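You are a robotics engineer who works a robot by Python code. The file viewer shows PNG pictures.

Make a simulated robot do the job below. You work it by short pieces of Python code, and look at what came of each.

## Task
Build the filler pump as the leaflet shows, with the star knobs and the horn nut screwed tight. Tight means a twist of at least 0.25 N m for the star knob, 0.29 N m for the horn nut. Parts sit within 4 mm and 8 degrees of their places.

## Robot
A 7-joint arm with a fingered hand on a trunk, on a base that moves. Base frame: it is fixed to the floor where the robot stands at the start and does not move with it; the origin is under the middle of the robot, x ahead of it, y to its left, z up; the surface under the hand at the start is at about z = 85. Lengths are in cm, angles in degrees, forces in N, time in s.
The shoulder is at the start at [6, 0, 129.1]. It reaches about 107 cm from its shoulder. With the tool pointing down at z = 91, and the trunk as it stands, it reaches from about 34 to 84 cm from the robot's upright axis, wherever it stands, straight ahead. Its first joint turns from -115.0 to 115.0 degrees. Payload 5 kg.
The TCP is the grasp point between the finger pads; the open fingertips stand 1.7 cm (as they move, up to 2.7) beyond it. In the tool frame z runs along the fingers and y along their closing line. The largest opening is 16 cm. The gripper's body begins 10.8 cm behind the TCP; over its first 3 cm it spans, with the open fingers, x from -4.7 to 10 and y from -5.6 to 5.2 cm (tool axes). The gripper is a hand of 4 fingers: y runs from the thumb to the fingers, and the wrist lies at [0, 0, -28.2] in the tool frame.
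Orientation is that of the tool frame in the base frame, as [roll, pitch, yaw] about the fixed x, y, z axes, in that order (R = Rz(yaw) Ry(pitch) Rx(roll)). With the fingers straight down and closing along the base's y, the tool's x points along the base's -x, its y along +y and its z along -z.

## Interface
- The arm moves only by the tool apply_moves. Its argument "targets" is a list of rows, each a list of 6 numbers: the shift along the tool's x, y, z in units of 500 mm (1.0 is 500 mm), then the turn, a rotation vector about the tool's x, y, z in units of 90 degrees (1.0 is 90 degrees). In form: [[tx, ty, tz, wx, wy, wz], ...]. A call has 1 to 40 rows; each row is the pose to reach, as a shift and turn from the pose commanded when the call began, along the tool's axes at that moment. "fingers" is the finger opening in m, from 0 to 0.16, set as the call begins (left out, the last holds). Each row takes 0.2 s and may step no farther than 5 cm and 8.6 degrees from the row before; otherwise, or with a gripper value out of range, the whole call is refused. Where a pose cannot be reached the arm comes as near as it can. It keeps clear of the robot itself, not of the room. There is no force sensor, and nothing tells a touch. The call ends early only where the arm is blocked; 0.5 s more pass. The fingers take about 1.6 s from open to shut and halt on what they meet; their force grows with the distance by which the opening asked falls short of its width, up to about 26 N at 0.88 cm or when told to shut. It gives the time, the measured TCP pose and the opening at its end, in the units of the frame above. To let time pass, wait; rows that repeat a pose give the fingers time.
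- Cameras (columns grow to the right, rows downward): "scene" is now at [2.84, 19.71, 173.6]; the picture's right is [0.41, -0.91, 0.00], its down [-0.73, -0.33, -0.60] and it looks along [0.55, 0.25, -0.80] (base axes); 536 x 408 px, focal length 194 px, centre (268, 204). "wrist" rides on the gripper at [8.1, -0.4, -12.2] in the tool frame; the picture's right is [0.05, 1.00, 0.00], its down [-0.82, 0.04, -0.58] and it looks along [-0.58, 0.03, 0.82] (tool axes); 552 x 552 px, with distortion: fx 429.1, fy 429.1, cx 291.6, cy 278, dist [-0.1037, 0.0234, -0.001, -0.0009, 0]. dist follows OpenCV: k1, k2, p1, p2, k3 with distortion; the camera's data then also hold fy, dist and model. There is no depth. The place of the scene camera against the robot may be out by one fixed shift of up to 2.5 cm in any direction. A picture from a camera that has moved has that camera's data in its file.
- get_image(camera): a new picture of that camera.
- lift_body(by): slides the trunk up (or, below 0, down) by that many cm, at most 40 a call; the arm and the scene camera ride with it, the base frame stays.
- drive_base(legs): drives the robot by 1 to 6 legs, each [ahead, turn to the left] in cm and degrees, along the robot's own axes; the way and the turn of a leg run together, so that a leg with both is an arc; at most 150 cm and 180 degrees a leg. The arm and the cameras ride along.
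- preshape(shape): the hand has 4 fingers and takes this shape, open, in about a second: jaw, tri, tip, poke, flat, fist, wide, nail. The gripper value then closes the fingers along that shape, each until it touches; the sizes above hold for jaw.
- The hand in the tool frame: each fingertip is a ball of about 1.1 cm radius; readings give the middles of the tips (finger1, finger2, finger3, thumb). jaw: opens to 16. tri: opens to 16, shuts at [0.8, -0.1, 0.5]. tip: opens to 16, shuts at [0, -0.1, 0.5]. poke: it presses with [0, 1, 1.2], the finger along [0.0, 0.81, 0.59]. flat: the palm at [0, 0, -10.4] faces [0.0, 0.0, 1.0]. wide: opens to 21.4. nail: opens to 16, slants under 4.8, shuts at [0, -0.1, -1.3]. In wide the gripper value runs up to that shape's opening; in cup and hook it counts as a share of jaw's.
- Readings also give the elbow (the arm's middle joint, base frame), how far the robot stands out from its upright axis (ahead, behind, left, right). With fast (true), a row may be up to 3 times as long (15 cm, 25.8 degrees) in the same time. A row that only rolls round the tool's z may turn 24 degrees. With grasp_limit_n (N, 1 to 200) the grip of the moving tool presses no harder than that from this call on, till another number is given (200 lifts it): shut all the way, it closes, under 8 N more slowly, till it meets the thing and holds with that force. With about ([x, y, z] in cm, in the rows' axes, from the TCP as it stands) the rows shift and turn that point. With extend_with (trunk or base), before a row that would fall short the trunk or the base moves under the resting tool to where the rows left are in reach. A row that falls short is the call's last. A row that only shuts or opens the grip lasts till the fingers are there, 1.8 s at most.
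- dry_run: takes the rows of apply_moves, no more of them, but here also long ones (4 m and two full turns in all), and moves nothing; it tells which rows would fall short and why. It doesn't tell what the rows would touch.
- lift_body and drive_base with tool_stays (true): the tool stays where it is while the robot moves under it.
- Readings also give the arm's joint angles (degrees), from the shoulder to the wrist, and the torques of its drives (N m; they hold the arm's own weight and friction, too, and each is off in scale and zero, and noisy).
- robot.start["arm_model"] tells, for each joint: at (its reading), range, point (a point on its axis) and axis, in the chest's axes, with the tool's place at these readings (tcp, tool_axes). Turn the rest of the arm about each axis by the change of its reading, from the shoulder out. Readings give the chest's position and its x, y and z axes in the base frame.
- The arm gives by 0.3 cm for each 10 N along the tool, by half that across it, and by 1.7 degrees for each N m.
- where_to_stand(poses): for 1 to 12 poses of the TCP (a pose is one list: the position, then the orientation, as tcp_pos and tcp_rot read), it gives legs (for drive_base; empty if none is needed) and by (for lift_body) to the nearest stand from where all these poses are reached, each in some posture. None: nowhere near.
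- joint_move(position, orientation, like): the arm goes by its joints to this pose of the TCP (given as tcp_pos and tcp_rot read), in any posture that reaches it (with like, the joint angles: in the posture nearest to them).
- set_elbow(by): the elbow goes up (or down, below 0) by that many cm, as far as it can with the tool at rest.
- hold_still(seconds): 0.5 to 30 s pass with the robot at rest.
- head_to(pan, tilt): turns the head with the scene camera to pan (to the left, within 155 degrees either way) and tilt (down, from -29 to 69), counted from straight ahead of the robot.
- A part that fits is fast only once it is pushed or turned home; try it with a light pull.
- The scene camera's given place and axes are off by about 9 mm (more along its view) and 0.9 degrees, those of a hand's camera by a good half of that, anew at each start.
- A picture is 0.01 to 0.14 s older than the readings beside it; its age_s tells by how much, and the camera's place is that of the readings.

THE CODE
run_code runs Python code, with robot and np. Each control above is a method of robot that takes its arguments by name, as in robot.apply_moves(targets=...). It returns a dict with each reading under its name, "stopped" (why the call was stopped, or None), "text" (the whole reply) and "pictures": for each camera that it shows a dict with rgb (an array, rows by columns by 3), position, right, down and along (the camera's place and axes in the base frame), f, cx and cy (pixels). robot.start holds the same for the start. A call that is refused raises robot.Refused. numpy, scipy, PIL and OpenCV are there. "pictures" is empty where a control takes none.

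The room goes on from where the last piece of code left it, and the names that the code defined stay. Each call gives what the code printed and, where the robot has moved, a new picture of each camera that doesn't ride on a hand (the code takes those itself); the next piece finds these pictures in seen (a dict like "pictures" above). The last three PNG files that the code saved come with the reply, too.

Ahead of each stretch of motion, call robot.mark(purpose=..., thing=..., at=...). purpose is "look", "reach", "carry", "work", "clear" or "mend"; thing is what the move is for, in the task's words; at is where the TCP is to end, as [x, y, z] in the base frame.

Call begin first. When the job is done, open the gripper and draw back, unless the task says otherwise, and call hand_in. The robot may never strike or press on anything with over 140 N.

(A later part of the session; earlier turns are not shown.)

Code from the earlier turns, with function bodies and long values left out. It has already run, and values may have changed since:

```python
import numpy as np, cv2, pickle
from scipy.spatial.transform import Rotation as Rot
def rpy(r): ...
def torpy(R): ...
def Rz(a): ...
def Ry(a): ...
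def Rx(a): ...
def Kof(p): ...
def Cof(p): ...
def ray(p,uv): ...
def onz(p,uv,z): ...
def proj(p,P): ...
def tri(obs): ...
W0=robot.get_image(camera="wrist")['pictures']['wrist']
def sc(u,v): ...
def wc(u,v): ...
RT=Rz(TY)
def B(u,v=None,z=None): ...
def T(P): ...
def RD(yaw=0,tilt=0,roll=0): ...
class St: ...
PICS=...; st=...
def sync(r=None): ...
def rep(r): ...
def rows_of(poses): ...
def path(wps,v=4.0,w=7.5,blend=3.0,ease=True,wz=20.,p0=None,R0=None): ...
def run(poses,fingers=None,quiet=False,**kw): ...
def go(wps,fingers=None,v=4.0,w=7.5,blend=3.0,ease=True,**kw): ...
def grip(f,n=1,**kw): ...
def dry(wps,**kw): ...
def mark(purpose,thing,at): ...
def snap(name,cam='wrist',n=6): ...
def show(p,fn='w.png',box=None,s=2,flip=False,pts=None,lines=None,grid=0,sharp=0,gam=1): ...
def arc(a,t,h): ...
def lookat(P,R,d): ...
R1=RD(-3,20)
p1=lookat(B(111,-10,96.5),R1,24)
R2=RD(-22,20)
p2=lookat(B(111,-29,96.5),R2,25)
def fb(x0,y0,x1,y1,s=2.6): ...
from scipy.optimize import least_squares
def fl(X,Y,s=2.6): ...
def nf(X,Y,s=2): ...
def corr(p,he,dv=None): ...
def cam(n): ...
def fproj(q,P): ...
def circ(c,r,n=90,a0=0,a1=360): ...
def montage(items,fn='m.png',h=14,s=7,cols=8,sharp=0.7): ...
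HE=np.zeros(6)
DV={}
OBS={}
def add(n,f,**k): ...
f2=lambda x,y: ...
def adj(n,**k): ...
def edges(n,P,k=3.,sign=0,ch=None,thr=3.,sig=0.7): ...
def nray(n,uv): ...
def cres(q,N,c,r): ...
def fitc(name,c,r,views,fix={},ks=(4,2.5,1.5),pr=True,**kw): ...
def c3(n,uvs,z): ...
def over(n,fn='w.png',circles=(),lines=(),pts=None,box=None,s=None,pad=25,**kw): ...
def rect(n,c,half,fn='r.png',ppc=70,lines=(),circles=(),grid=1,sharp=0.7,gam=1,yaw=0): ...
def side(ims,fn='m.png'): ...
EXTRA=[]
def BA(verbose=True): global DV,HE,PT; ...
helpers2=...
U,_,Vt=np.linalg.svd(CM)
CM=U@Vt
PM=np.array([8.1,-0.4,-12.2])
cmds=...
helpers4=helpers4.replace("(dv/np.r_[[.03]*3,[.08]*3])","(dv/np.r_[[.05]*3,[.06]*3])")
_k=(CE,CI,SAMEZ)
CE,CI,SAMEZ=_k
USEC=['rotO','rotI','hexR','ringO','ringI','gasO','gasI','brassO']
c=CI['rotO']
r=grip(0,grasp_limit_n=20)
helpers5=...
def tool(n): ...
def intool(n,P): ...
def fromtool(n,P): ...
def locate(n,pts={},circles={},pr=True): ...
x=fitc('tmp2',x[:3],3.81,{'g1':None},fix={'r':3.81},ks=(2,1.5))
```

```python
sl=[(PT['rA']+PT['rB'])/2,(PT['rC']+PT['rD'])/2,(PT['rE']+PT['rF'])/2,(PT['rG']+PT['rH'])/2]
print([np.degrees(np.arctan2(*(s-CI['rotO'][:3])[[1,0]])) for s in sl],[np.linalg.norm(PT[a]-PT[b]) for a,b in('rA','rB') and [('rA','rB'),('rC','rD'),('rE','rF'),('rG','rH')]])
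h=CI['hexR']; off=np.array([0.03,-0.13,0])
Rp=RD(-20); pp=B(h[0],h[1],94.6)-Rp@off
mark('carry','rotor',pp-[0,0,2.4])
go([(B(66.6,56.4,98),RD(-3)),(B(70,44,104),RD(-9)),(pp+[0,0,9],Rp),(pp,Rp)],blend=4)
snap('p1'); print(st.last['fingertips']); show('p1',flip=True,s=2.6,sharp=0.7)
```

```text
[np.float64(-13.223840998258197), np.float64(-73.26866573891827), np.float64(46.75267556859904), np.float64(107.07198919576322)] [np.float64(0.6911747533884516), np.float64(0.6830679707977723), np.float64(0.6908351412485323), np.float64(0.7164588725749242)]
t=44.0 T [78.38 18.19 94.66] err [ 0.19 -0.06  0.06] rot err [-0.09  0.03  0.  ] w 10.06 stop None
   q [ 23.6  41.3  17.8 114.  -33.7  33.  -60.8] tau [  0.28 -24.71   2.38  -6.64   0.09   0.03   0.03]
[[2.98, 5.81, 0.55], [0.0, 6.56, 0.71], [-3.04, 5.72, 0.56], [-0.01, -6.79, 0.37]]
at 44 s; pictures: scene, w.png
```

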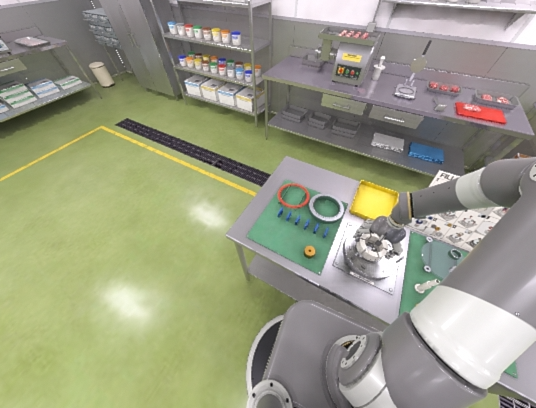

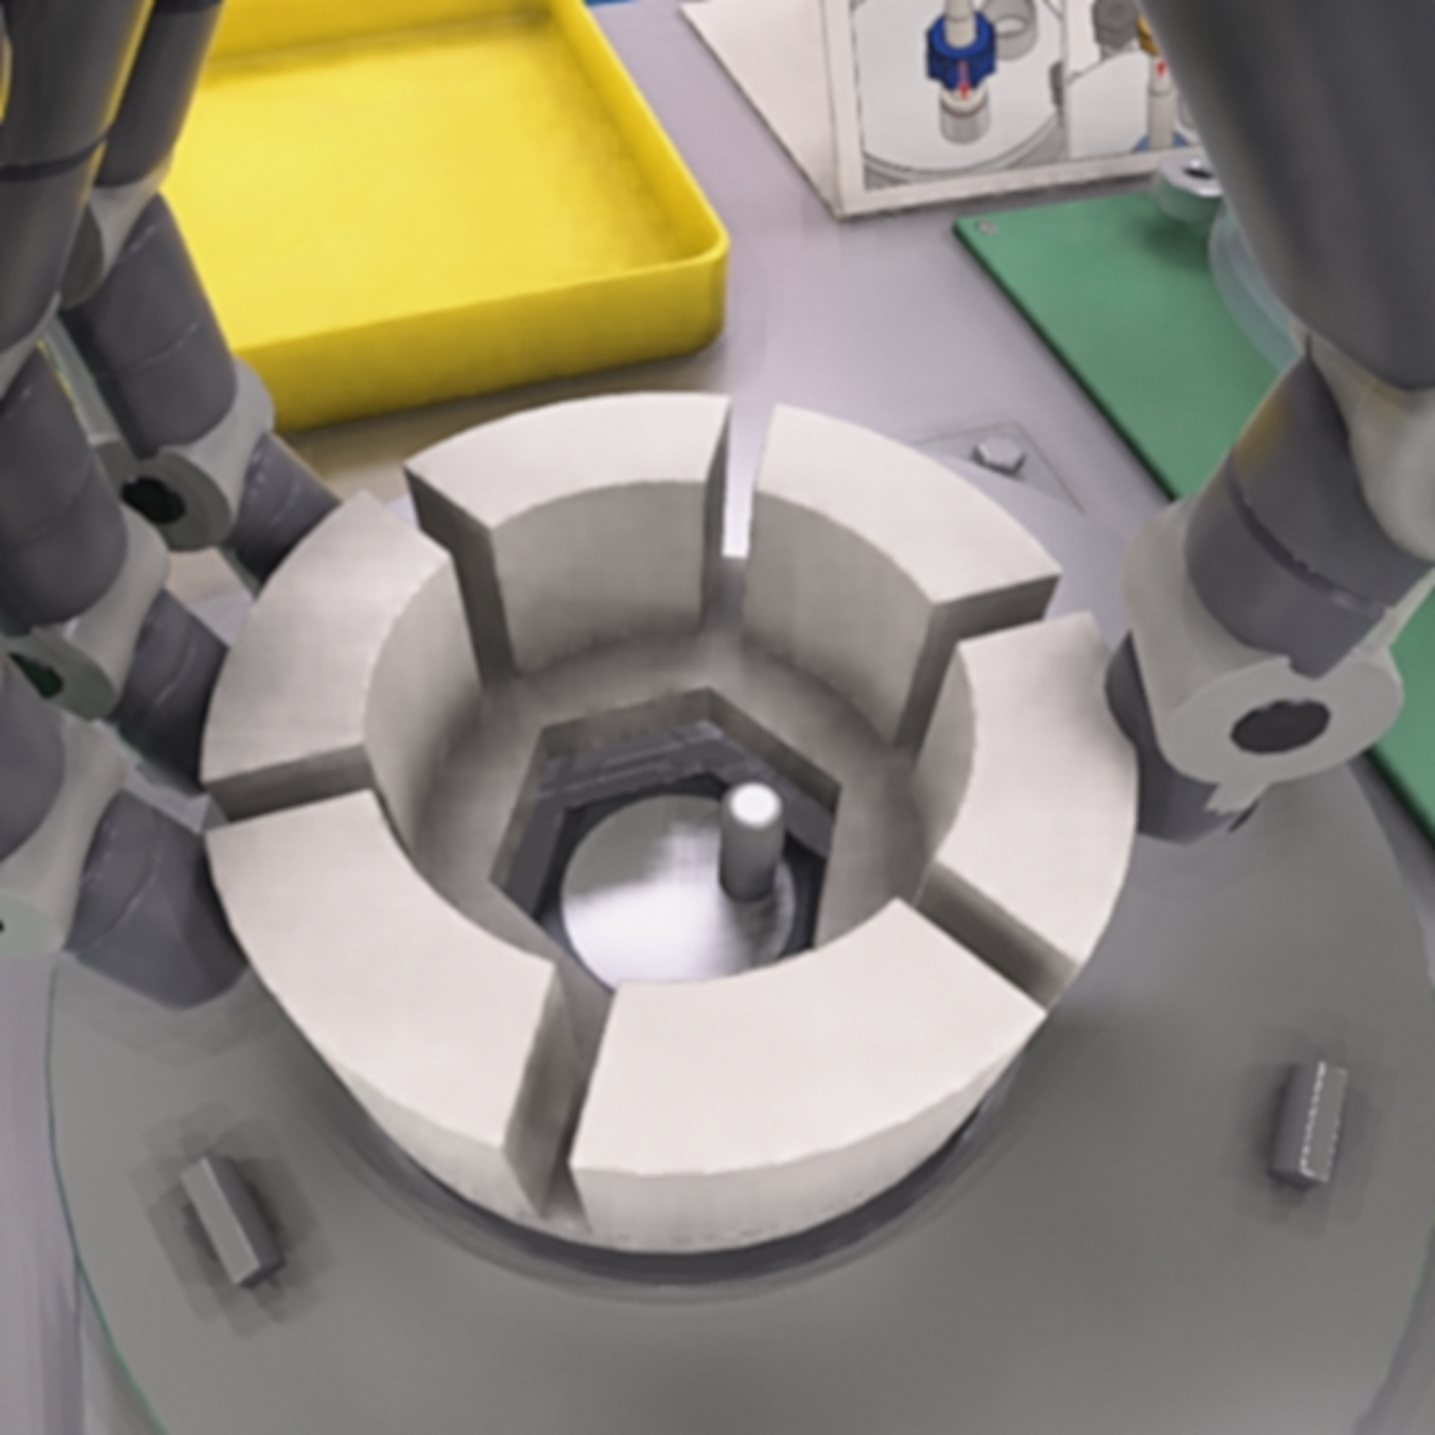

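```python
add('p1',fl,pin=(754,805),bFR=(1000,450),mRfl=(987,227))
c=CI['hexR']
e=edges('p1',circ(c[:3],c[3],30,0,100),3); CE[('p1','hexR')]=e
BA(False); print(DV['p1'],PT['pin'])
t,R=tool('p1'); x=fromtool('p1',[0.03,-0.13,-0.85])
x=fitc('tmp',x,5.83,{'p1':[(-115,30),(110,220)]},fix={'r':5.83},ks=(3,1.5)); print(intool('p1',x))
x2=fitc('tmp2',x[:3],3.81,{'p1':None},fix={'r':3.81},ks=(2,1.5)); print(intool('p1',x2))
def hexa(c,R,a0): return np.array([[c[0]+R*np.cos(a),c[1]+R*np.sin(a),c[2]] for a in np.radians(a0+60*np.arange(7))])
for a,b in [((730,397),(778,405)),((1060,572),(1089,614)),((203,781),(207,829)),((502,1146),(570,1164))]:
    m=(onz(cam('p1'),fl(*a),x[2])+onz(cam('p1'),fl(*b),x[2]))/2-x[:3]; print(np.degrees(np.arctan2(m[1],m[0])))
print('bolt dirs',np.degrees(np.arctan2(*(PT['bFL']-PT['bNL'])[[1,0]])),np.degrees(np.arctan2(*(PT['bFL']-PT['bFR'])[[1,0]])))
over('p1','w.png',['tmp','tmp2','hexR'],lines=[hexa([*x[:2],x[2]-3.7],2.85,-30.2),hexa([*x[:2],x[2]-4.7],2.85,-30.2),hexa(CI['hexR'],2.7,-30.2)],pts=[PT['pin']])
```

```text
HE [-0.11 -0.23  0.    0.12 -0.29  0.28] sd [0.08 0.11 0.14 0.06 0.05 0.05] cost 57.100205553458835
rotO [66.56 56.39 90.19  5.83]
rotI [66.55 56.39 90.21  3.81]
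hexR [78.12 18.09 89.53  1.98]
ringO [92.74 42.76 88.96  9.02]
ringI [92.74 42.76 89.26  7.13]
gasO [92.84 61.76 87.26  8.79]
gasI [92.85 61.77 87.22  7.56]
brassO [65.   41.24 89.26  2.39]
[-0.04  0.02 -0.02  0.01  0.02 -0.02] [78.13 16.9  91.9 ]
tmp [78.203, 18.243, 95.323, 5.83] {'p1': (47, 50, 0.15)}
[ 0.   -0.08 -0.72]
tmp2 [78.163, 18.242, 95.366, 3.81] {'p1': (70, 78, 0.15)}
[ 0.04 -0.09 -0.77]
-30.6057365559575
-90.55443627422547
89.56702235321521
149.78945159298354
bolt dirs -0.278024787107849 89.87908341698152
at 44 s; pictures: w.png
```

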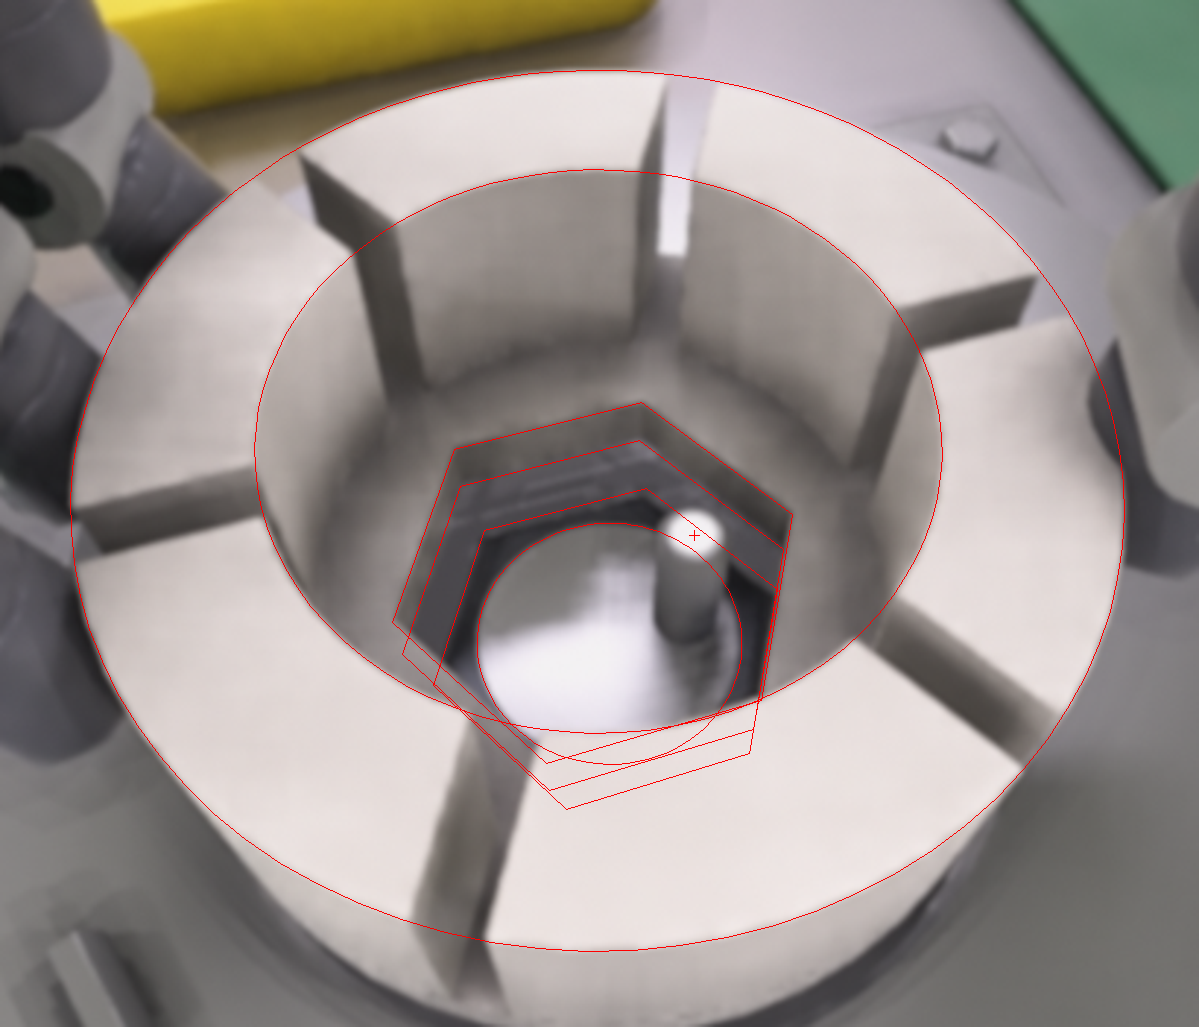

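```python
d=B(-0.06,-0.15,0); Rp=RD(-19.8); p=st.p+d
r=run([(p+[0,0,-z],Rp) for z in (0.3,0.7,1.1,1.45,1.75,2.0)]); print(r['fingertips'])
snap('p2'); 
x=fitc('tmp',fromtool('p2',[0.03,-0.1,-0.75]),5.83,{'p2':[(-115,30),(110,220)]},fix={'r':5.83},ks=(3,1.5)); print(intool('p2',x))
over('p2','w.png',['tmp','hexR'],pad=60)
```

```text
t=45.5 T [78.35 18.14 92.6 ] err [0.22 0.04 0.  ] rot err [-0.16 -0.15 -0.1 ] w 10.06 stop None
   q [ 22.7  43.7  16.4 113.7 -34.2  30.3 -59.3] tau [  0.07 -26.43   2.82  -7.21   0.04  -0.2    0.09]
[[2.98, 5.81, 0.55], [0.0, 6.56, 0.71], [-3.04, 5.72, 0.56], [-0.01, -6.79, 0.37]]
tmp [78.149, 17.994, 93.241, 5.83] {'p2': (47, 49, 0.12)}
[ 0.01 -0.08 -0.73]
at 46 s; pictures: scene, w.png
```

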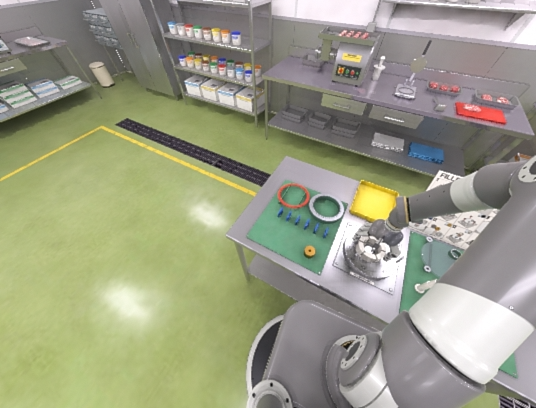

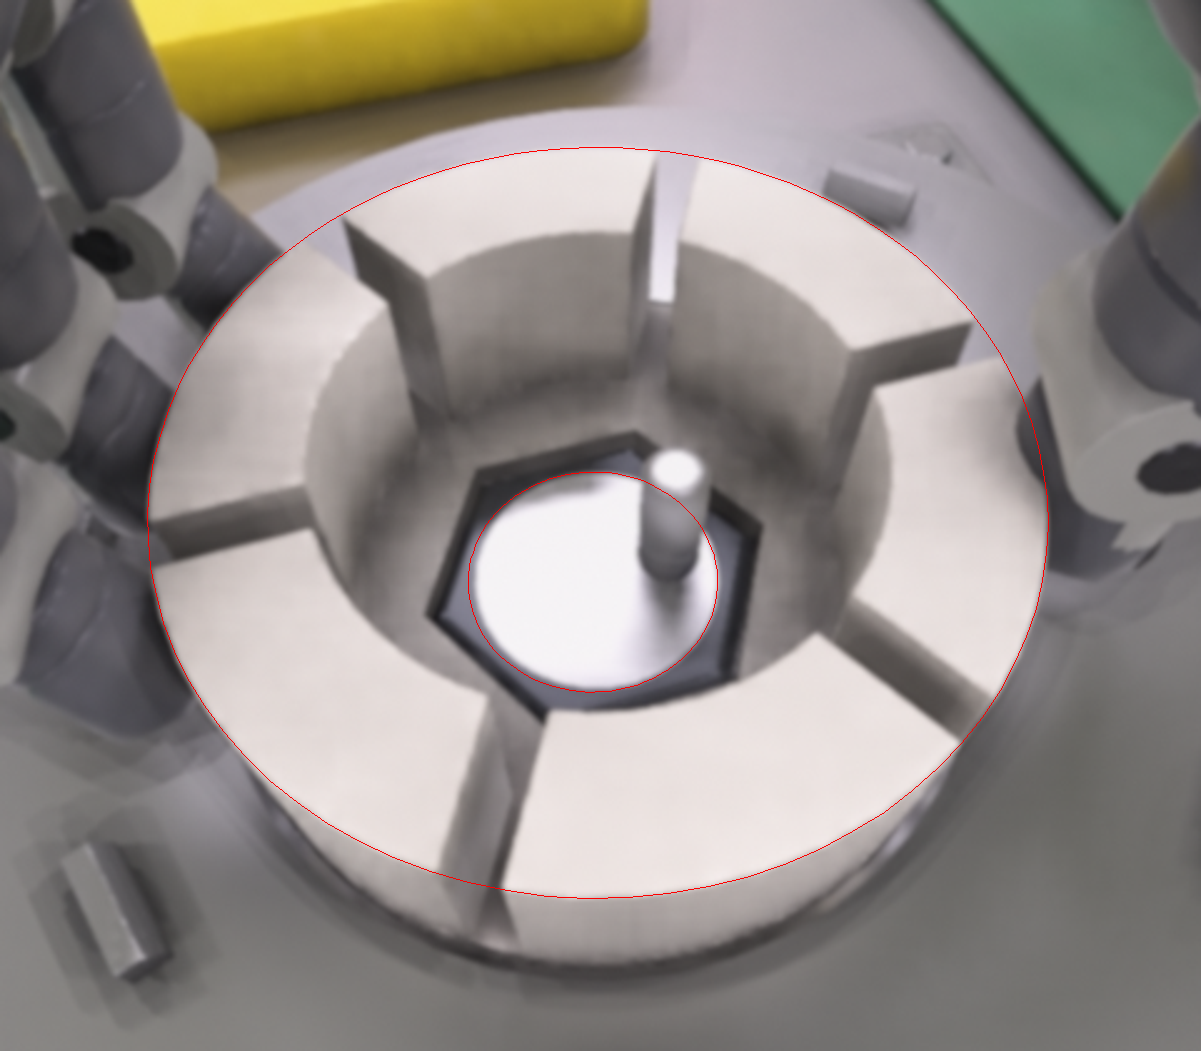

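```python
p=st.p.copy()
r=run([(p+[0,0,-z],Rp) for z in (0.3,0.55)]); print(r['fingertips'])
snap('p3'); 
x=fitc('tmp',fromtool('p3',[0.03,-0.1,-0.75]),5.83,{'p3':[(-115,30),(110,220)]},fix={'r':5.83},ks=(3,1.5)); print(intool('p3',x))
over('p3','w.png',['tmp','hexR'],pad=60)
```

```text
t=46.1 T [78.04 18.   92.55] err [-0.09 -0.1   0.5 ] rot err [-0.1  -0.28 -0.1 ] w 10.05 stop None
   q [ 22.6  43.9  16.2 113.6 -34.2  30.  -59.1] tau [  0.09 -21.93   2.49  -6.74  -0.06  -0.24  -0.06]
[[2.98, 5.81, 0.55], [0.0, 6.56, 0.71], [-3.04, 5.72, 0.56], [-0.01, -6.79, 0.37]]
tmp [78.14, 18.065, 93.079, 5.83] {'p3': (47, 50, 0.13)}
[ 0.   -0.06 -0.75]
at 46 s; pictures: scene, w.png
```

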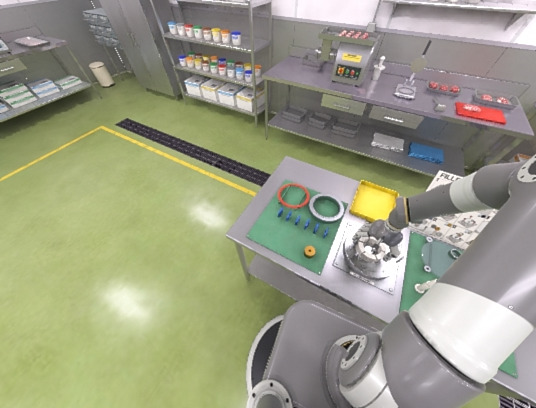

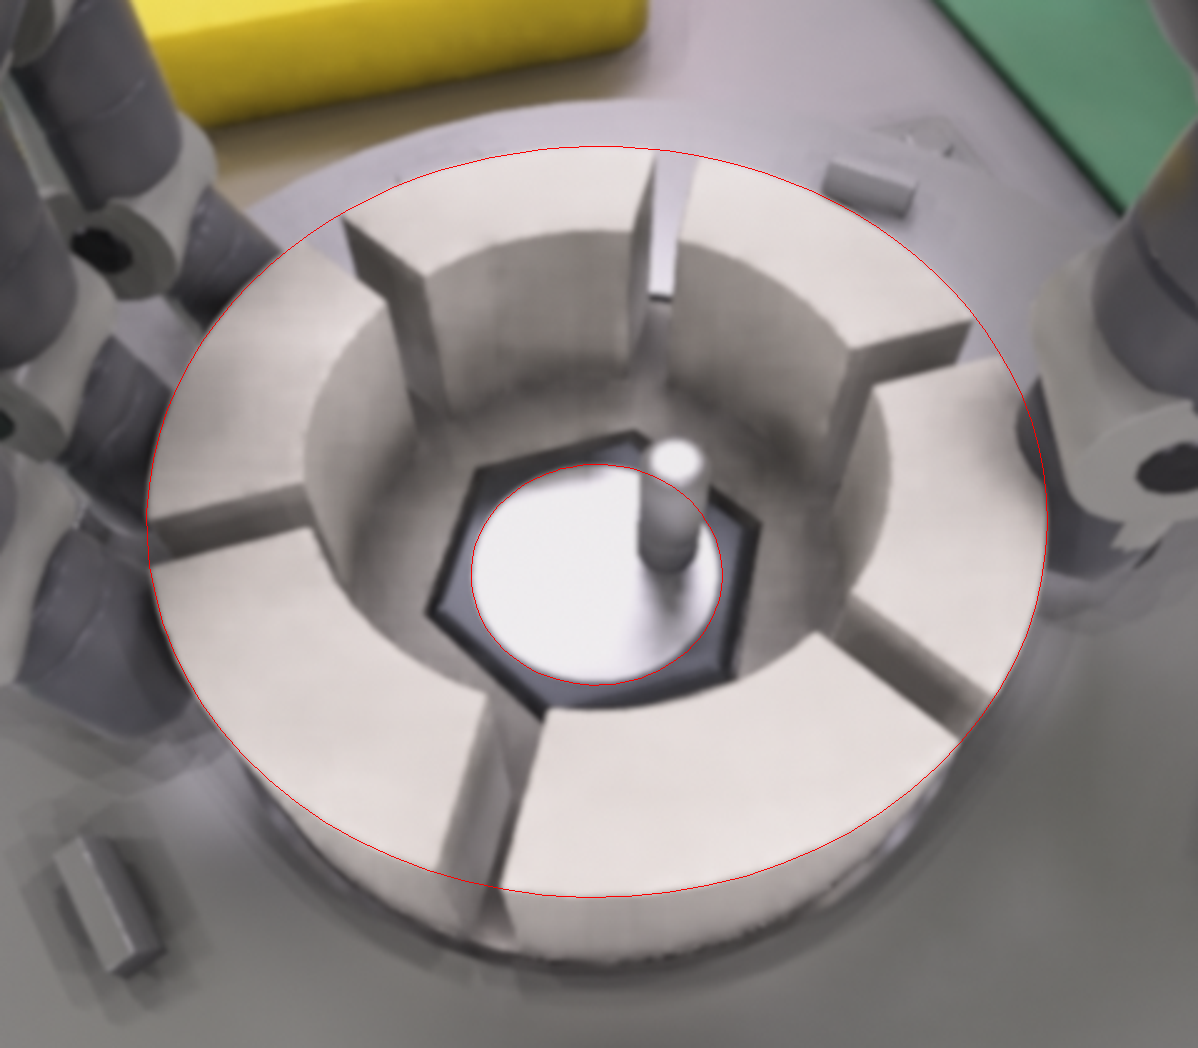

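```python
mark('clear','rotor',st.p+[0,0,9])
run([(st.p+[0,0,0.35],st.R)]*2,fingers=13.4)
b=CI['brassO']
mark('reach','cam',B(b[0],b[1],89.3))
p=st.p.copy()
go([(p+[0,0,8.5],st.R)],v=3.5)
snap('w7'); show('w7','a.png',flip=True,s=2,sharp=.7)
go([(B(72,30,101),RD(-12)),(B(b[0],b[1],94.5),RD(-5))],fingers=7.5)
snap('w8'); show('w8','b.png',flip=True,s=2,sharp=.7); print(st.last['fingertips'])
```

```text
t=47.0 T [78.13 18.15 92.42] err [-0.    0.05  0.02] rot err [-0.13 -0.06 -0.1 ] w 11.47 stop None
   q [ 22.6  43.8  16.2 113.7 -34.2  30.  -59. ] tau [ -0.46 -22.7    2.46  -6.17   0.05   0.04  -0.07]
t=48.5 T [ 78.17  17.85 101.  ] err [ 0.03 -0.25  0.1 ] rot err [-0.16 -0.15 -0.1 ] w 13.29 stop None
   q [ 27.2  33.5  21.6 115.2 -31.5  40.5 -66.6] tau [ -0.23 -21.69   2.47  -7.55   0.02  -0.04  -0.12]
t=50.9 T [65.04 41.16 94.58] err [ 0.04 -0.08  0.08] rot err [ 0.03  0.3  -0.2 ] w 7.42 stop None
   q [ -6.6  35.7  19.5 128.2 -38.8  24.3 -32.1] tau [ -0.45 -20.69   2.85  -4.96   0.22  -0.14  -0.1 ]
[[3.05, 4.82, 0.54], [-0.02, 4.71, 0.61], [-3.01, 4.74, 0.54], [0.03, -4.94, 0.41]]
at 51 s; pictures: scene, a.png, b.png
```

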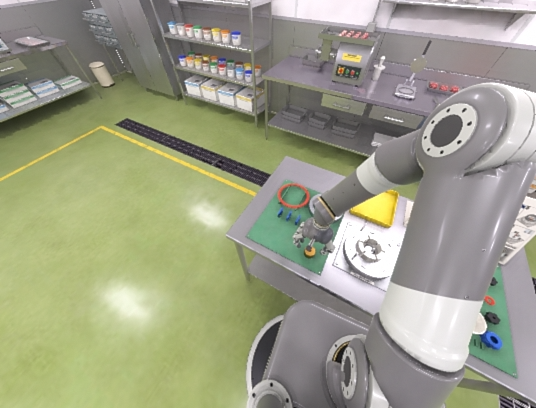

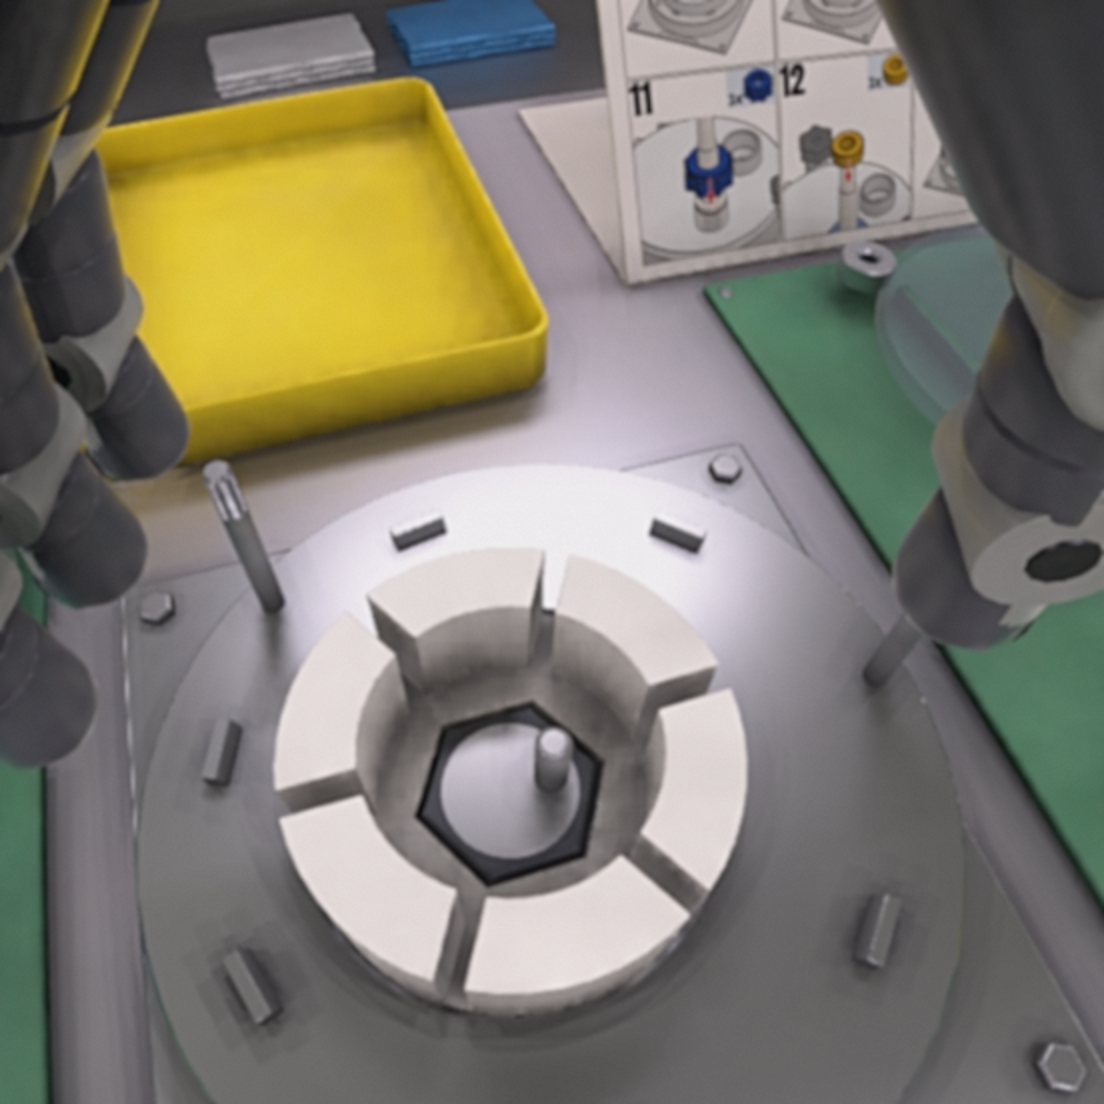

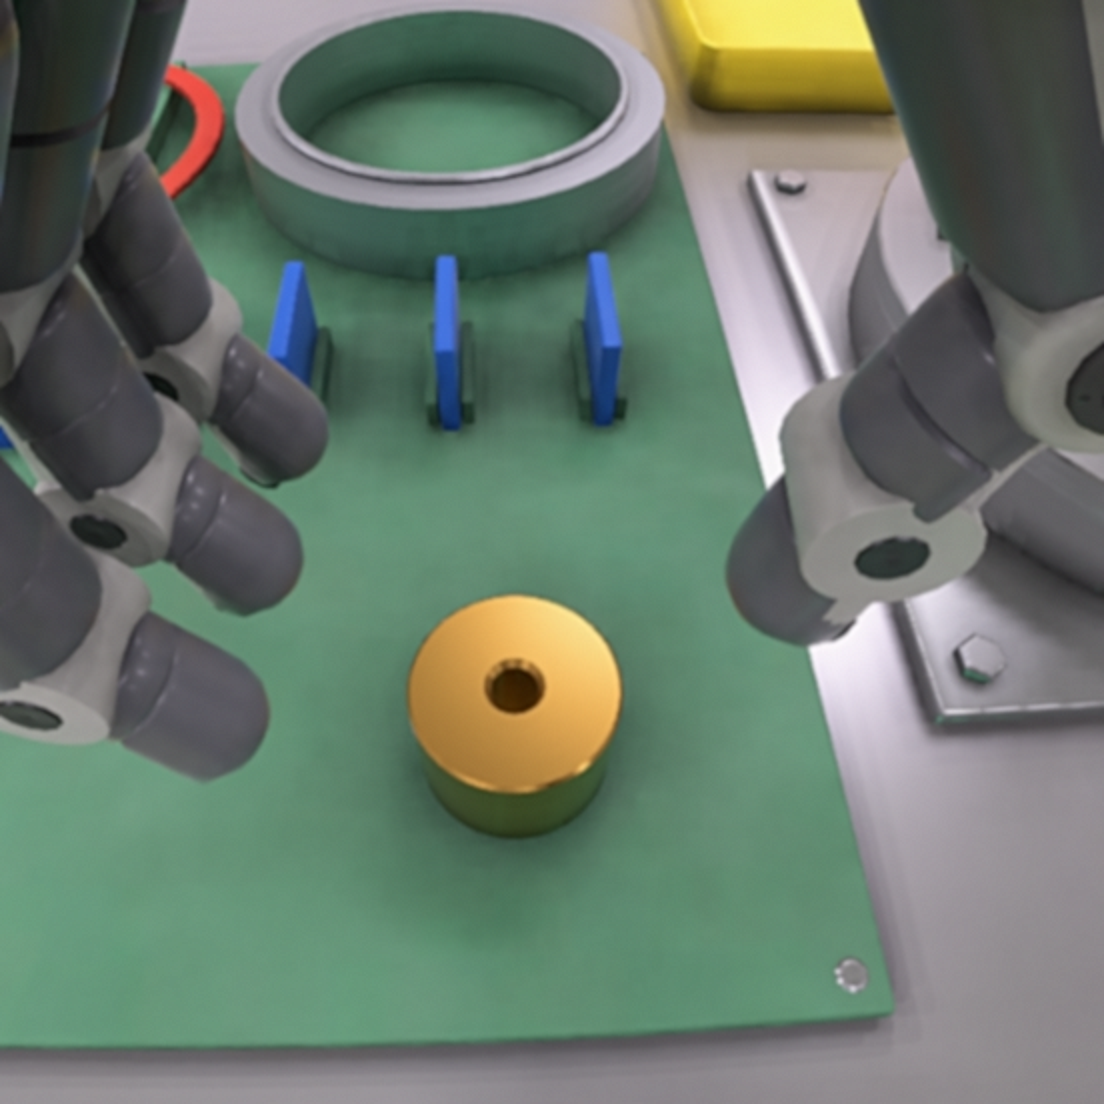

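```python
add('w7',f2,bFR=(725,466),bFL=(156,606),mRfl=(726,292),lugFL=(869,259),pin=(554,740))
add('w8',f2,bFL=(791,180),bNL=(981,657),mLnr=(851,974))
add('p3',lambda x,y:np.array([x,y]),)
BA(False)
fitc('brassO',CI['brassO'][:3],2.39,{'w5':[(-130,60)],'w8':[(-100,100)],'w0':[(-100,100)]},ks=(2,1.5))
fitc('hexR',CI['hexR'][:3],1.98,{'w1':None,'w2':None,'w4':None,'w0':None,'w7':None,'p3':None,'p1':[(0,100)]},ks=(2,1.5))
fitc('ringI',CI['ringI'][:3],7.13,{'w5':None,'w8':None,'w4':None},ks=(2,1.5))
fitc('ringO',CI['ringO'][:3],9.02,{'w5':[(90,250)],'w6':[(100,190)],'w4':[(130,240)],'w8':[(120,240)]},ks=(2,1.5))
fitc('rot2O',[78.14,18.07,93.08],5.83,{'w7':[(-120,80)],'p3':[(-115,30),(110,220)]},ks=(2,1.5))
fitc('rot2I',[78.14,18.07,93.08],3.81,{'w7':None,'p3':None},ks=(2,1.5))
USEC+=['rot2O','rot2I']
EXTRA.append(lambda X,C,he:[(C['rot2O'][3]-C['rotO'][3])/.01,(C['rot2I'][3]-C['rotI'][3])/.01,*((C['rot2I'][:3]-C['rot2O'][:3])/.02)])
BA()
fitc('bh',CI['brassO'][:3],.68,{'w8':None},fix={'z':CI['brassO'][2]},ks=(2,1.5))
fitc('bb',[*CI['brassO'][:2],85.6],2.39,{'w8':[(130,230)]},fix={'u':CI['brassO'][0],'v':CI['brassO'][1],'r':2.39},ks=(4,2))
montage([(n,a,uv,fproj(cam(n),PT[a])) for (n,a),uv in OBS.items() if n in('w7','w8','p1')],cols=6)
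over('w8','a.png',['brassO','bh','bb'])
```

```text
HE [-0.1  -0.24  0.01  0.12 -0.29  0.25] sd [0.07 0.11 0.14 0.06 0.05 0.05] cost 71.33742584755998
rotO [66.53 56.42 90.14  5.83]
rotI [66.52 56.42 90.16  3.81]
hexR [78.1  18.09 89.48  1.98]
ringO [92.72 42.79 88.9   9.02]
ringI [92.73 42.79 89.2   7.13]
gasO [92.82 61.8  87.2   8.79]
gasI [92.83 61.82 87.16  7.56]
brassO [64.97 41.26 89.19  2.4 ]
brassO [64.987, 41.245, 89.303, 2.346] {'w5': (47, 47, 0.16), 'w8': (50, 50, 0.17), 'w0': (47, 50, 0.2)}
hexR [78.101, 18.092, 89.495, 1.977] {'w1': (89, 89, 0.07), 'w2': (89, 89, 0.09), 'w4': (89, 89, 0.09), 'w0': (77, 77, 0.26), 'w7': (81, 81, 0.23), 'p3': (41, 75, 0.72), 'p1': (25, 25, 0.11)}
ringI [92.716, 42.789, 89.23, 7.131] {'w5': (89, 89, 0.11), 'w8': (86, 86, 0.28), 'w4': (89, 89, 0.17)}
ringO [92.719, 42.797, 88.921, 9.023] {'w5': (39, 40, 0.11), 'w6': (22, 22, 0.23), 'w4': (27, 27, 0.09), 'w8': (30, 30, 0.52)}
rot2O [78.043, 18.098, 93.186, 5.767] {'w7': (42, 42, 0.23), 'p3': (47, 50, 0.14)}
rot2I [78.03, 18.098, 93.199, 3.785] {'w7': (76, 80, 0.23), 'p3': (74, 78, 0.17)}
HE [-0.12 -0.32  0.06  0.08 -0.29  0.24] sd [0.07 0.11 0.13 0.05 0.05 0.05] cost 91.10269649270708
L1 [ 0.04 -0.02  0.   -0.01 -0.01 -0.01]
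L2 [-0.02  0.01 -0.01  0.01  0.01 -0.  ]
p1 [-0.04  0.   -0.05  0.03  0.05 -0.01]
p3 [-0.03  0.01  0.02  0.01  0.    0.  ]
w0 [-0.06  0.01 -0.02 -0.02  0.01  0.  ]
w1 [ 0.03 -0.05  0.03 -0.04 -0.02  0.05]
w2 [-0.03 -0.02 -0.07 -0.01  0.04 -0.03]
w3 [ 0.06  0.01  0.01  0.   -0.03 -0.01]
w4 [-0.05  0.01 -0.02  0.    0.01  0.01]
w5 [ 0.    0.1   0.04  0.06 -0.02 -0.02]
w6 [ 0.   -0.07 -0.07  0.02  0.02 -0.02]
w7 [ 0.02  0.08  0.09 -0.02 -0.06  0.01]
w8 [ 0.08 -0.03  0.07 -0.04  0.02  0.01]
  big ('w5', 'bNL') [ 0.7  -0.34]
  big ('w5', 'rC') [0.29 0.89]
  big ('w5', 'rF') [0.74 0.07]
  big ('w7', 'pin') [ 0.16 -1.17]
bFL [89.58 28.31 86.19]
bFR [89.56  5.3  86.19]
bNL [66.62 28.41 86.19]
brass [64.98 41.26 89.17]
horn [72.99 -5.11 96.59]
lugFL [98.54 -6.54 87.81]
lugNL [82.43 -6.43 87.81]
lugR [ 90.43 -23.78  87.81]
mLfl [102.56  70.95  85.55]
mLfr [102.22  33.61  85.55]
mLnr [59.09 33.82 85.53]
mRfl [100.58  -0.18  85.56]
mRfr [100.43 -35.45  85.55]
pin [78.12 16.87 91.77]
rA [72.27 55.42 90.07]
rB [72.08 54.76 90.08]
rC [68.52 50.95 90.08]
rD [67.86 50.74 90.07]
rE [70.72 60.38 90.07]
rF [70.23 60.87 90.06]
rG [65.15 62.06 90.08]
rH [64.46 61.86 90.07]
sR [77.98  6.39 96.23]
spig [ 86.24 -16.21  91.3 ]
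rotO [66.51 56.42 90.12  5.82]
rotI [66.5  56.42 90.1   3.81]
hexR [78.11 18.08 89.36  1.98]
ringO [92.72 42.78 88.86  9.03]
ringI [92.73 42.79 89.14  7.14]
gasO [92.8  61.8  87.18  8.79]
gasI [92.82 61.81 87.13  7.56]
brassO [64.98 41.23 89.18  2.35]
rot2O [78.05 18.08 93.03  5.82]
rot2I [78.05 18.07 93.03  3.82]
bh [65.016, 41.231, 89.176, 0.671] {'w8': (89, 89, 0.05)}
bb [64.983, 41.228, 85.666, 2.39] {'w8': (25, 25, 0.09)}
at 51 s; pictures: m.png, a.png
```

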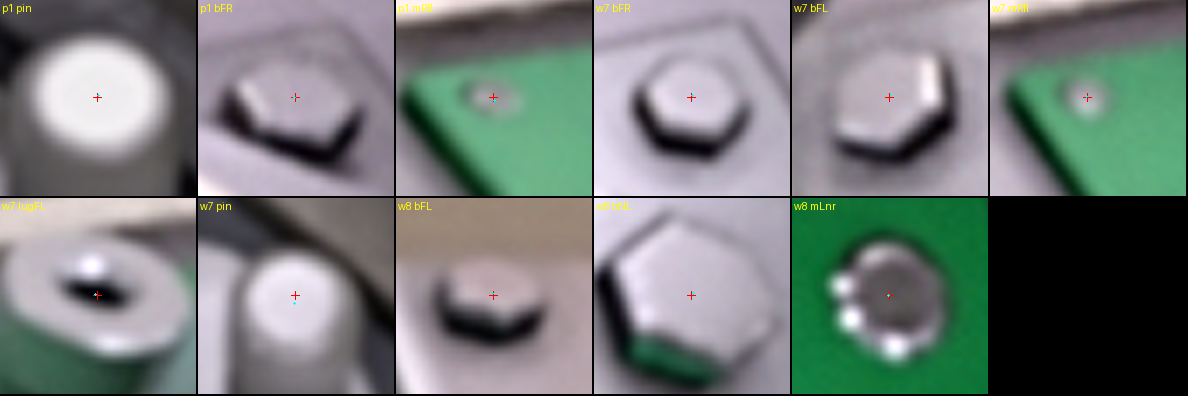

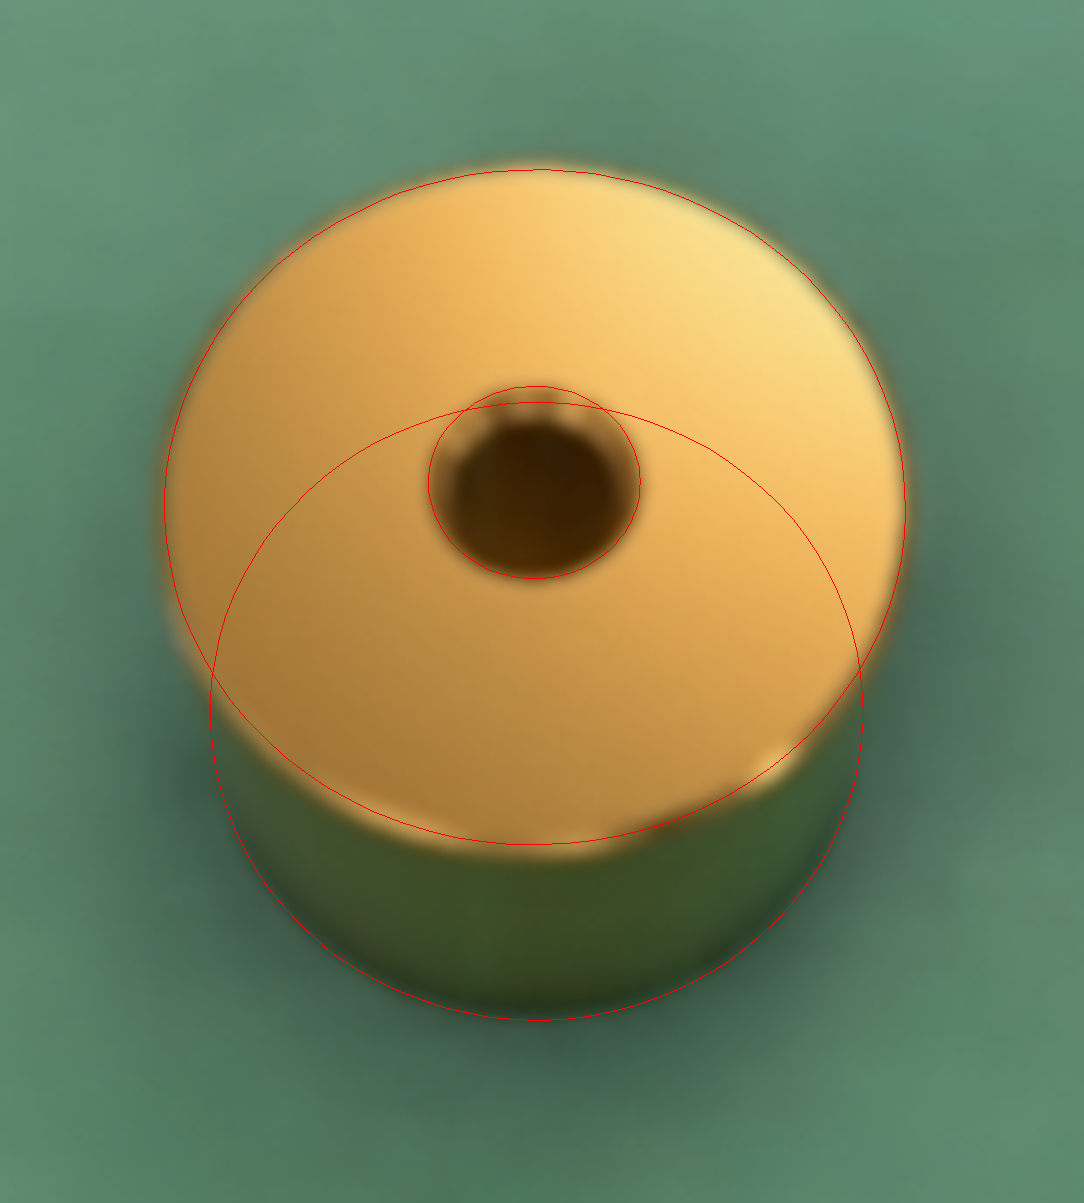

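```python
b=CI['bh']
go([(B(b[0]-0.02,b[1]+0.08,89.0),RD(-5))],v=2.2,fingers=6.6)
r=grip(0,grasp_limit_n=20); print(r['fingertips'])
mark('carry','cam',B(78.1,16.9,94.9))
go([(st.p+[0,0,4],st.R)],v=2.5); print(st.last['fingertips'])
snap('g2'); show('g2',flip=True,s=2,sharp=0.7)
```

```text
t=52.2 T [64.94 41.37 88.89] err [-0.05  0.05 -0.11] rot err [ 0.04  0.4  -0.2 ] w 6.53 stop None
   q [-12.6  43.5  12.7 125.9 -41.   16.6 -25.8] tau [  0.07 -22.28   1.59  -3.36  -0.02  -0.19   0.04]
t=53.7 T [64.94 41.39 88.94] err [-0.05  0.08 -0.06] rot err [ 0.13  0.29 -0.2 ] w 4.05 stop None
   q [-12.6  43.4  12.7 126.  -41.   16.5 -25.7] tau [ -0.17 -21.09   0.81  -3.38  -0.02   0.21   0.06]
[[2.96, 2.36, 0.56], [0.09, 3.24, 0.71], [-2.97, 2.47, 0.61], [0.08, -3.75, 0.42]]
t=55.2 T [65.11 41.23 93.22] err [ 0.11 -0.08  0.22] rot err [ 0.02  0.2  -0.2 ] w 2.23 stop None
   q [ -8.4  37.6  17.5 127.9 -39.6  21.9 -30.1] tau [  0.42 -20.24   2.97  -4.9   -0.01   0.14  -0.15]
[[2.94, 0.64, 0.67], [0.01, 2.53, 0.62], [-3.02, 0.71, 0.6], [0.01, -3.07, 0.39]]
at 56 s; pictures: scene, w.png
```

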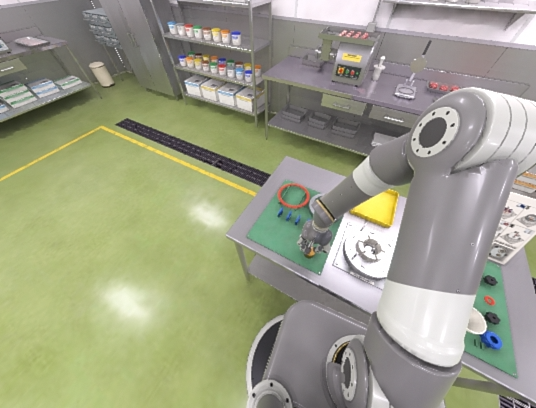

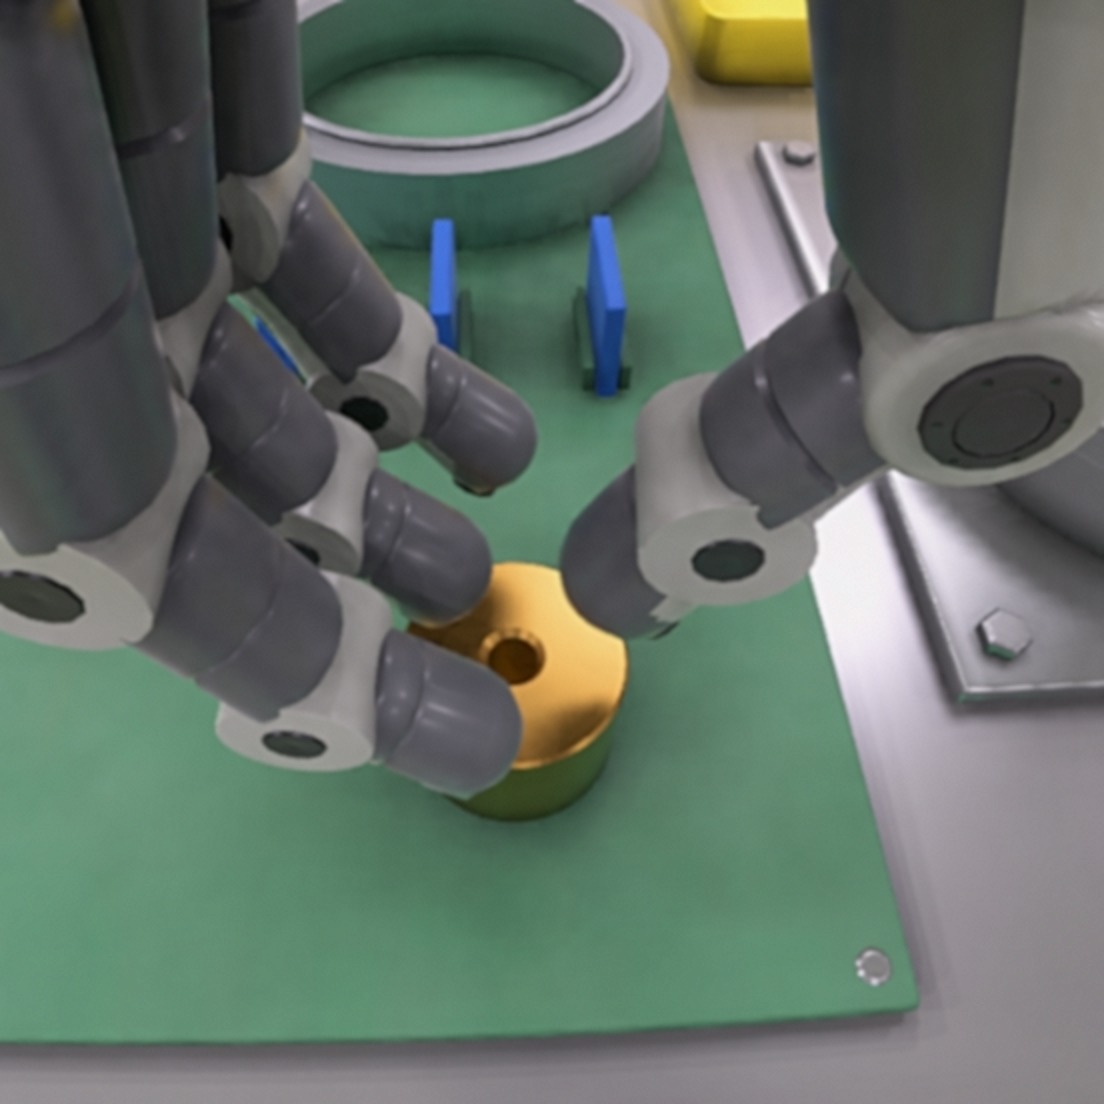

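```python
x=fitc('tmp',CI['brassO'][:3],2.35,{'g2':[(-130,-60),(-170,-140)]},fix={'z':CI['brassO'][2],'r':2.35},ks=(4,2,1.5))
def shut(lim=20,wait=3,f=0):
    r=grip(f,grasp_limit_n=lim,quiet=True); print(r['time'],r['gripper_width'],r['fingertips'])
    for i in range(wait):
        a=np.array(r['fingertips']); r=robot.hold_still(seconds=0.5); st.last=r; print(r['time'],r['gripper_width'],r['fingertips'])
        if np.abs(np.array(r['fingertips'])-a)[:,1].max()<0.1: break
    return r
mark('mend','cam',B(x[0],x[1],88.9))
p=B(x[0],x[1]+0.02,88.9)
run([(st.p,st.R)]*3+[(p+[0,0,z],st.R) for z in (3.6,2.6,1.5,0.6,0)],fingers=6.6)
print(st.last['fingertips'])
shut(20,4)
snap('g2'); show('g2',flip=True,s=2,sharp=0.7)
```

```text
tmp [64.81, 41.285, 89.176, 2.35] {'g2': (17, 19, 0.22)}
t=58.8 T [64.84 41.33 88.87] err [ 0.03  0.03 -0.03] rot err [ 0.12  0.19 -0.2 ] w 6.55 stop None
   q [-13.2  43.4  12.1 126.3 -41.1  15.8 -25.2] tau [ -0.09 -21.99   1.63  -3.22   0.    -0.19  -0.03]
[[3.04, 4.34, 0.57], [-0.02, 4.28, 0.66], [-3.03, 4.39, 0.56], [-0.01, -4.51, 0.38]]
60.3 4.18 [[2.97, 2.39, 0.61], [-0.02, 3.28, 0.6], [-3.0, 2.75, 0.58], [-0.01, -3.58, 0.43]]
60.8 3.81 [[3.04, 1.74, 0.64], [-0.02, 3.28, 0.6], [-3.04, 2.06, 0.6], [0.02, -3.67, 0.43]]
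61.3 3.4 [[3.01, 0.91, 0.68], [-0.02, 3.28, 0.6], [-3.02, 1.6, 0.55], [0.02, -3.67, 0.43]]
61.9 3.06 [[2.98, 0.49, 0.32], [0.03, 3.16, 0.6], [-3.06, 1.42, 0.61], [0.0, -3.3, 0.23]]
62.4 3.0 [[2.94, 0.41, 0.53], [0.03, 3.16, 0.6], [-2.98, 1.34, 0.48], [0.0, -3.3, 0.23]]
at 62 s; pictures: scene, w.png
```

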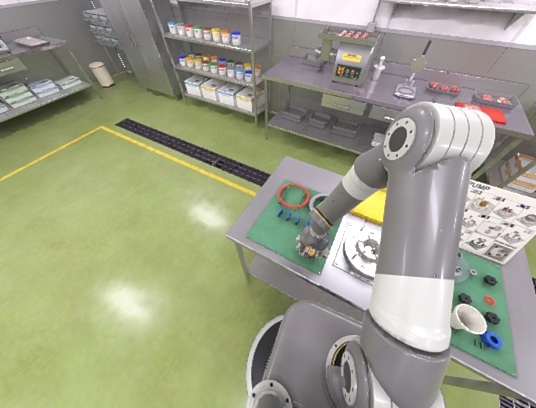

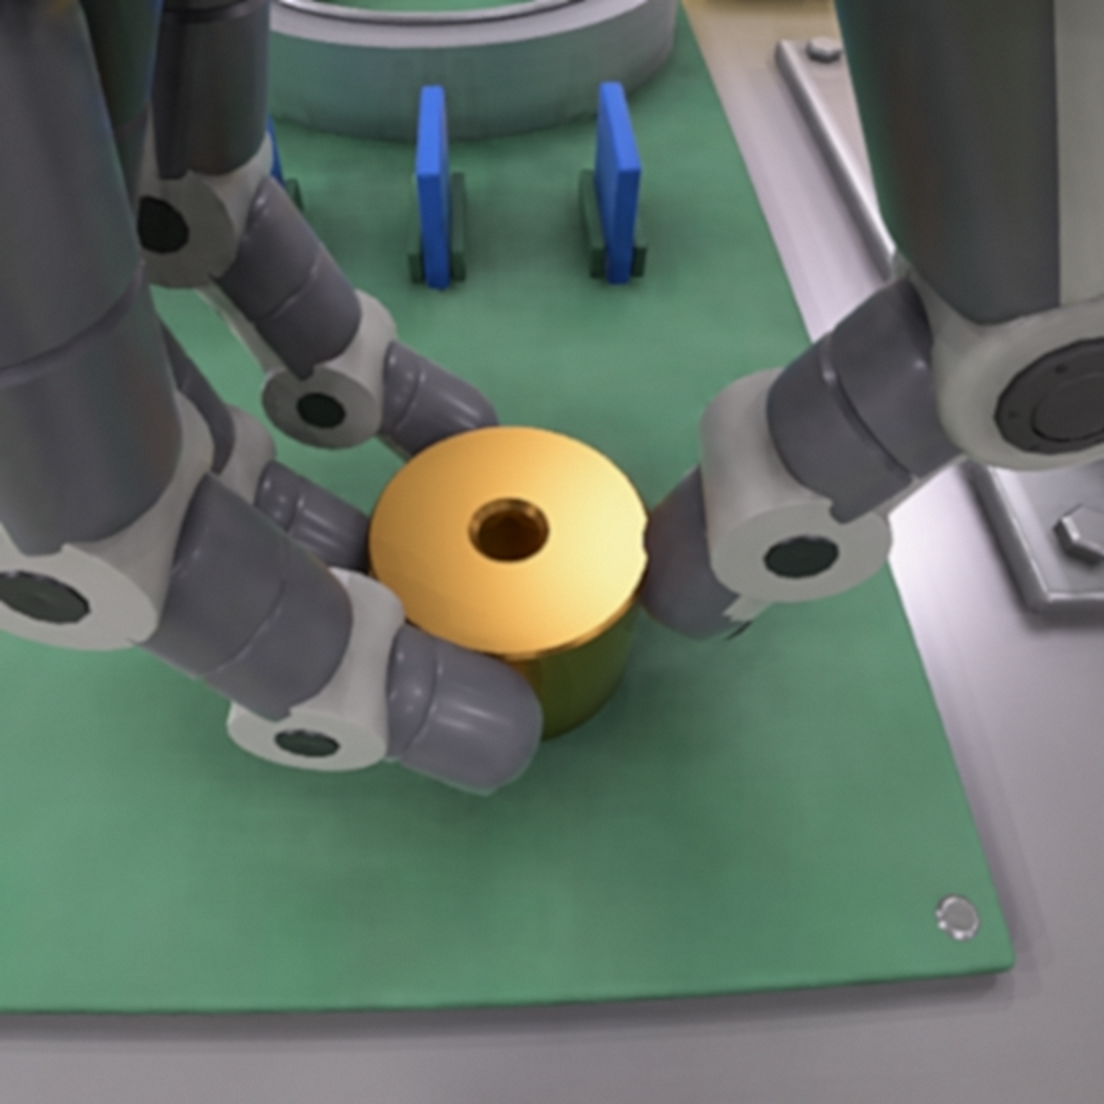

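```python
x=fitc('tmp',[64.95,41.2,89.15],0.67,{'g2':None},fix={'z':89.17},ks=(6,3,1.5)); print(intool('g2',x))
mark('carry','cam',B(78.1,16.9,94.9))
go([(st.p+[0,0,5],st.R)],v=2.5); print(st.last['fingertips'])
snap('g3'); show('g3',flip=True,s=2,sharp=0.7)
```

```text
tmp [64.968, 41.271, 89.17, 0.674] {'g2': (89, 89, 0.09)}
[-0.22  0.02 -0.34]
t=63.5 T [64.92 41.28 94.12] err [ 0.11 -0.03  0.22] rot err [ 0.  -0.  -0.1] w 2.95 stop None
   q [ -7.5  36.3  18.5 128.3 -39.1  23.1 -31.2] tau [  0.66 -21.87   2.11  -6.63   0.12   0.06  -0.07]
[[2.97, 0.59, 0.38], [-0.03, 3.29, 0.57], [-3.03, 1.38, 0.6], [-0.04, -3.26, 0.35]]
at 63 s; pictures: scene, w.png
```

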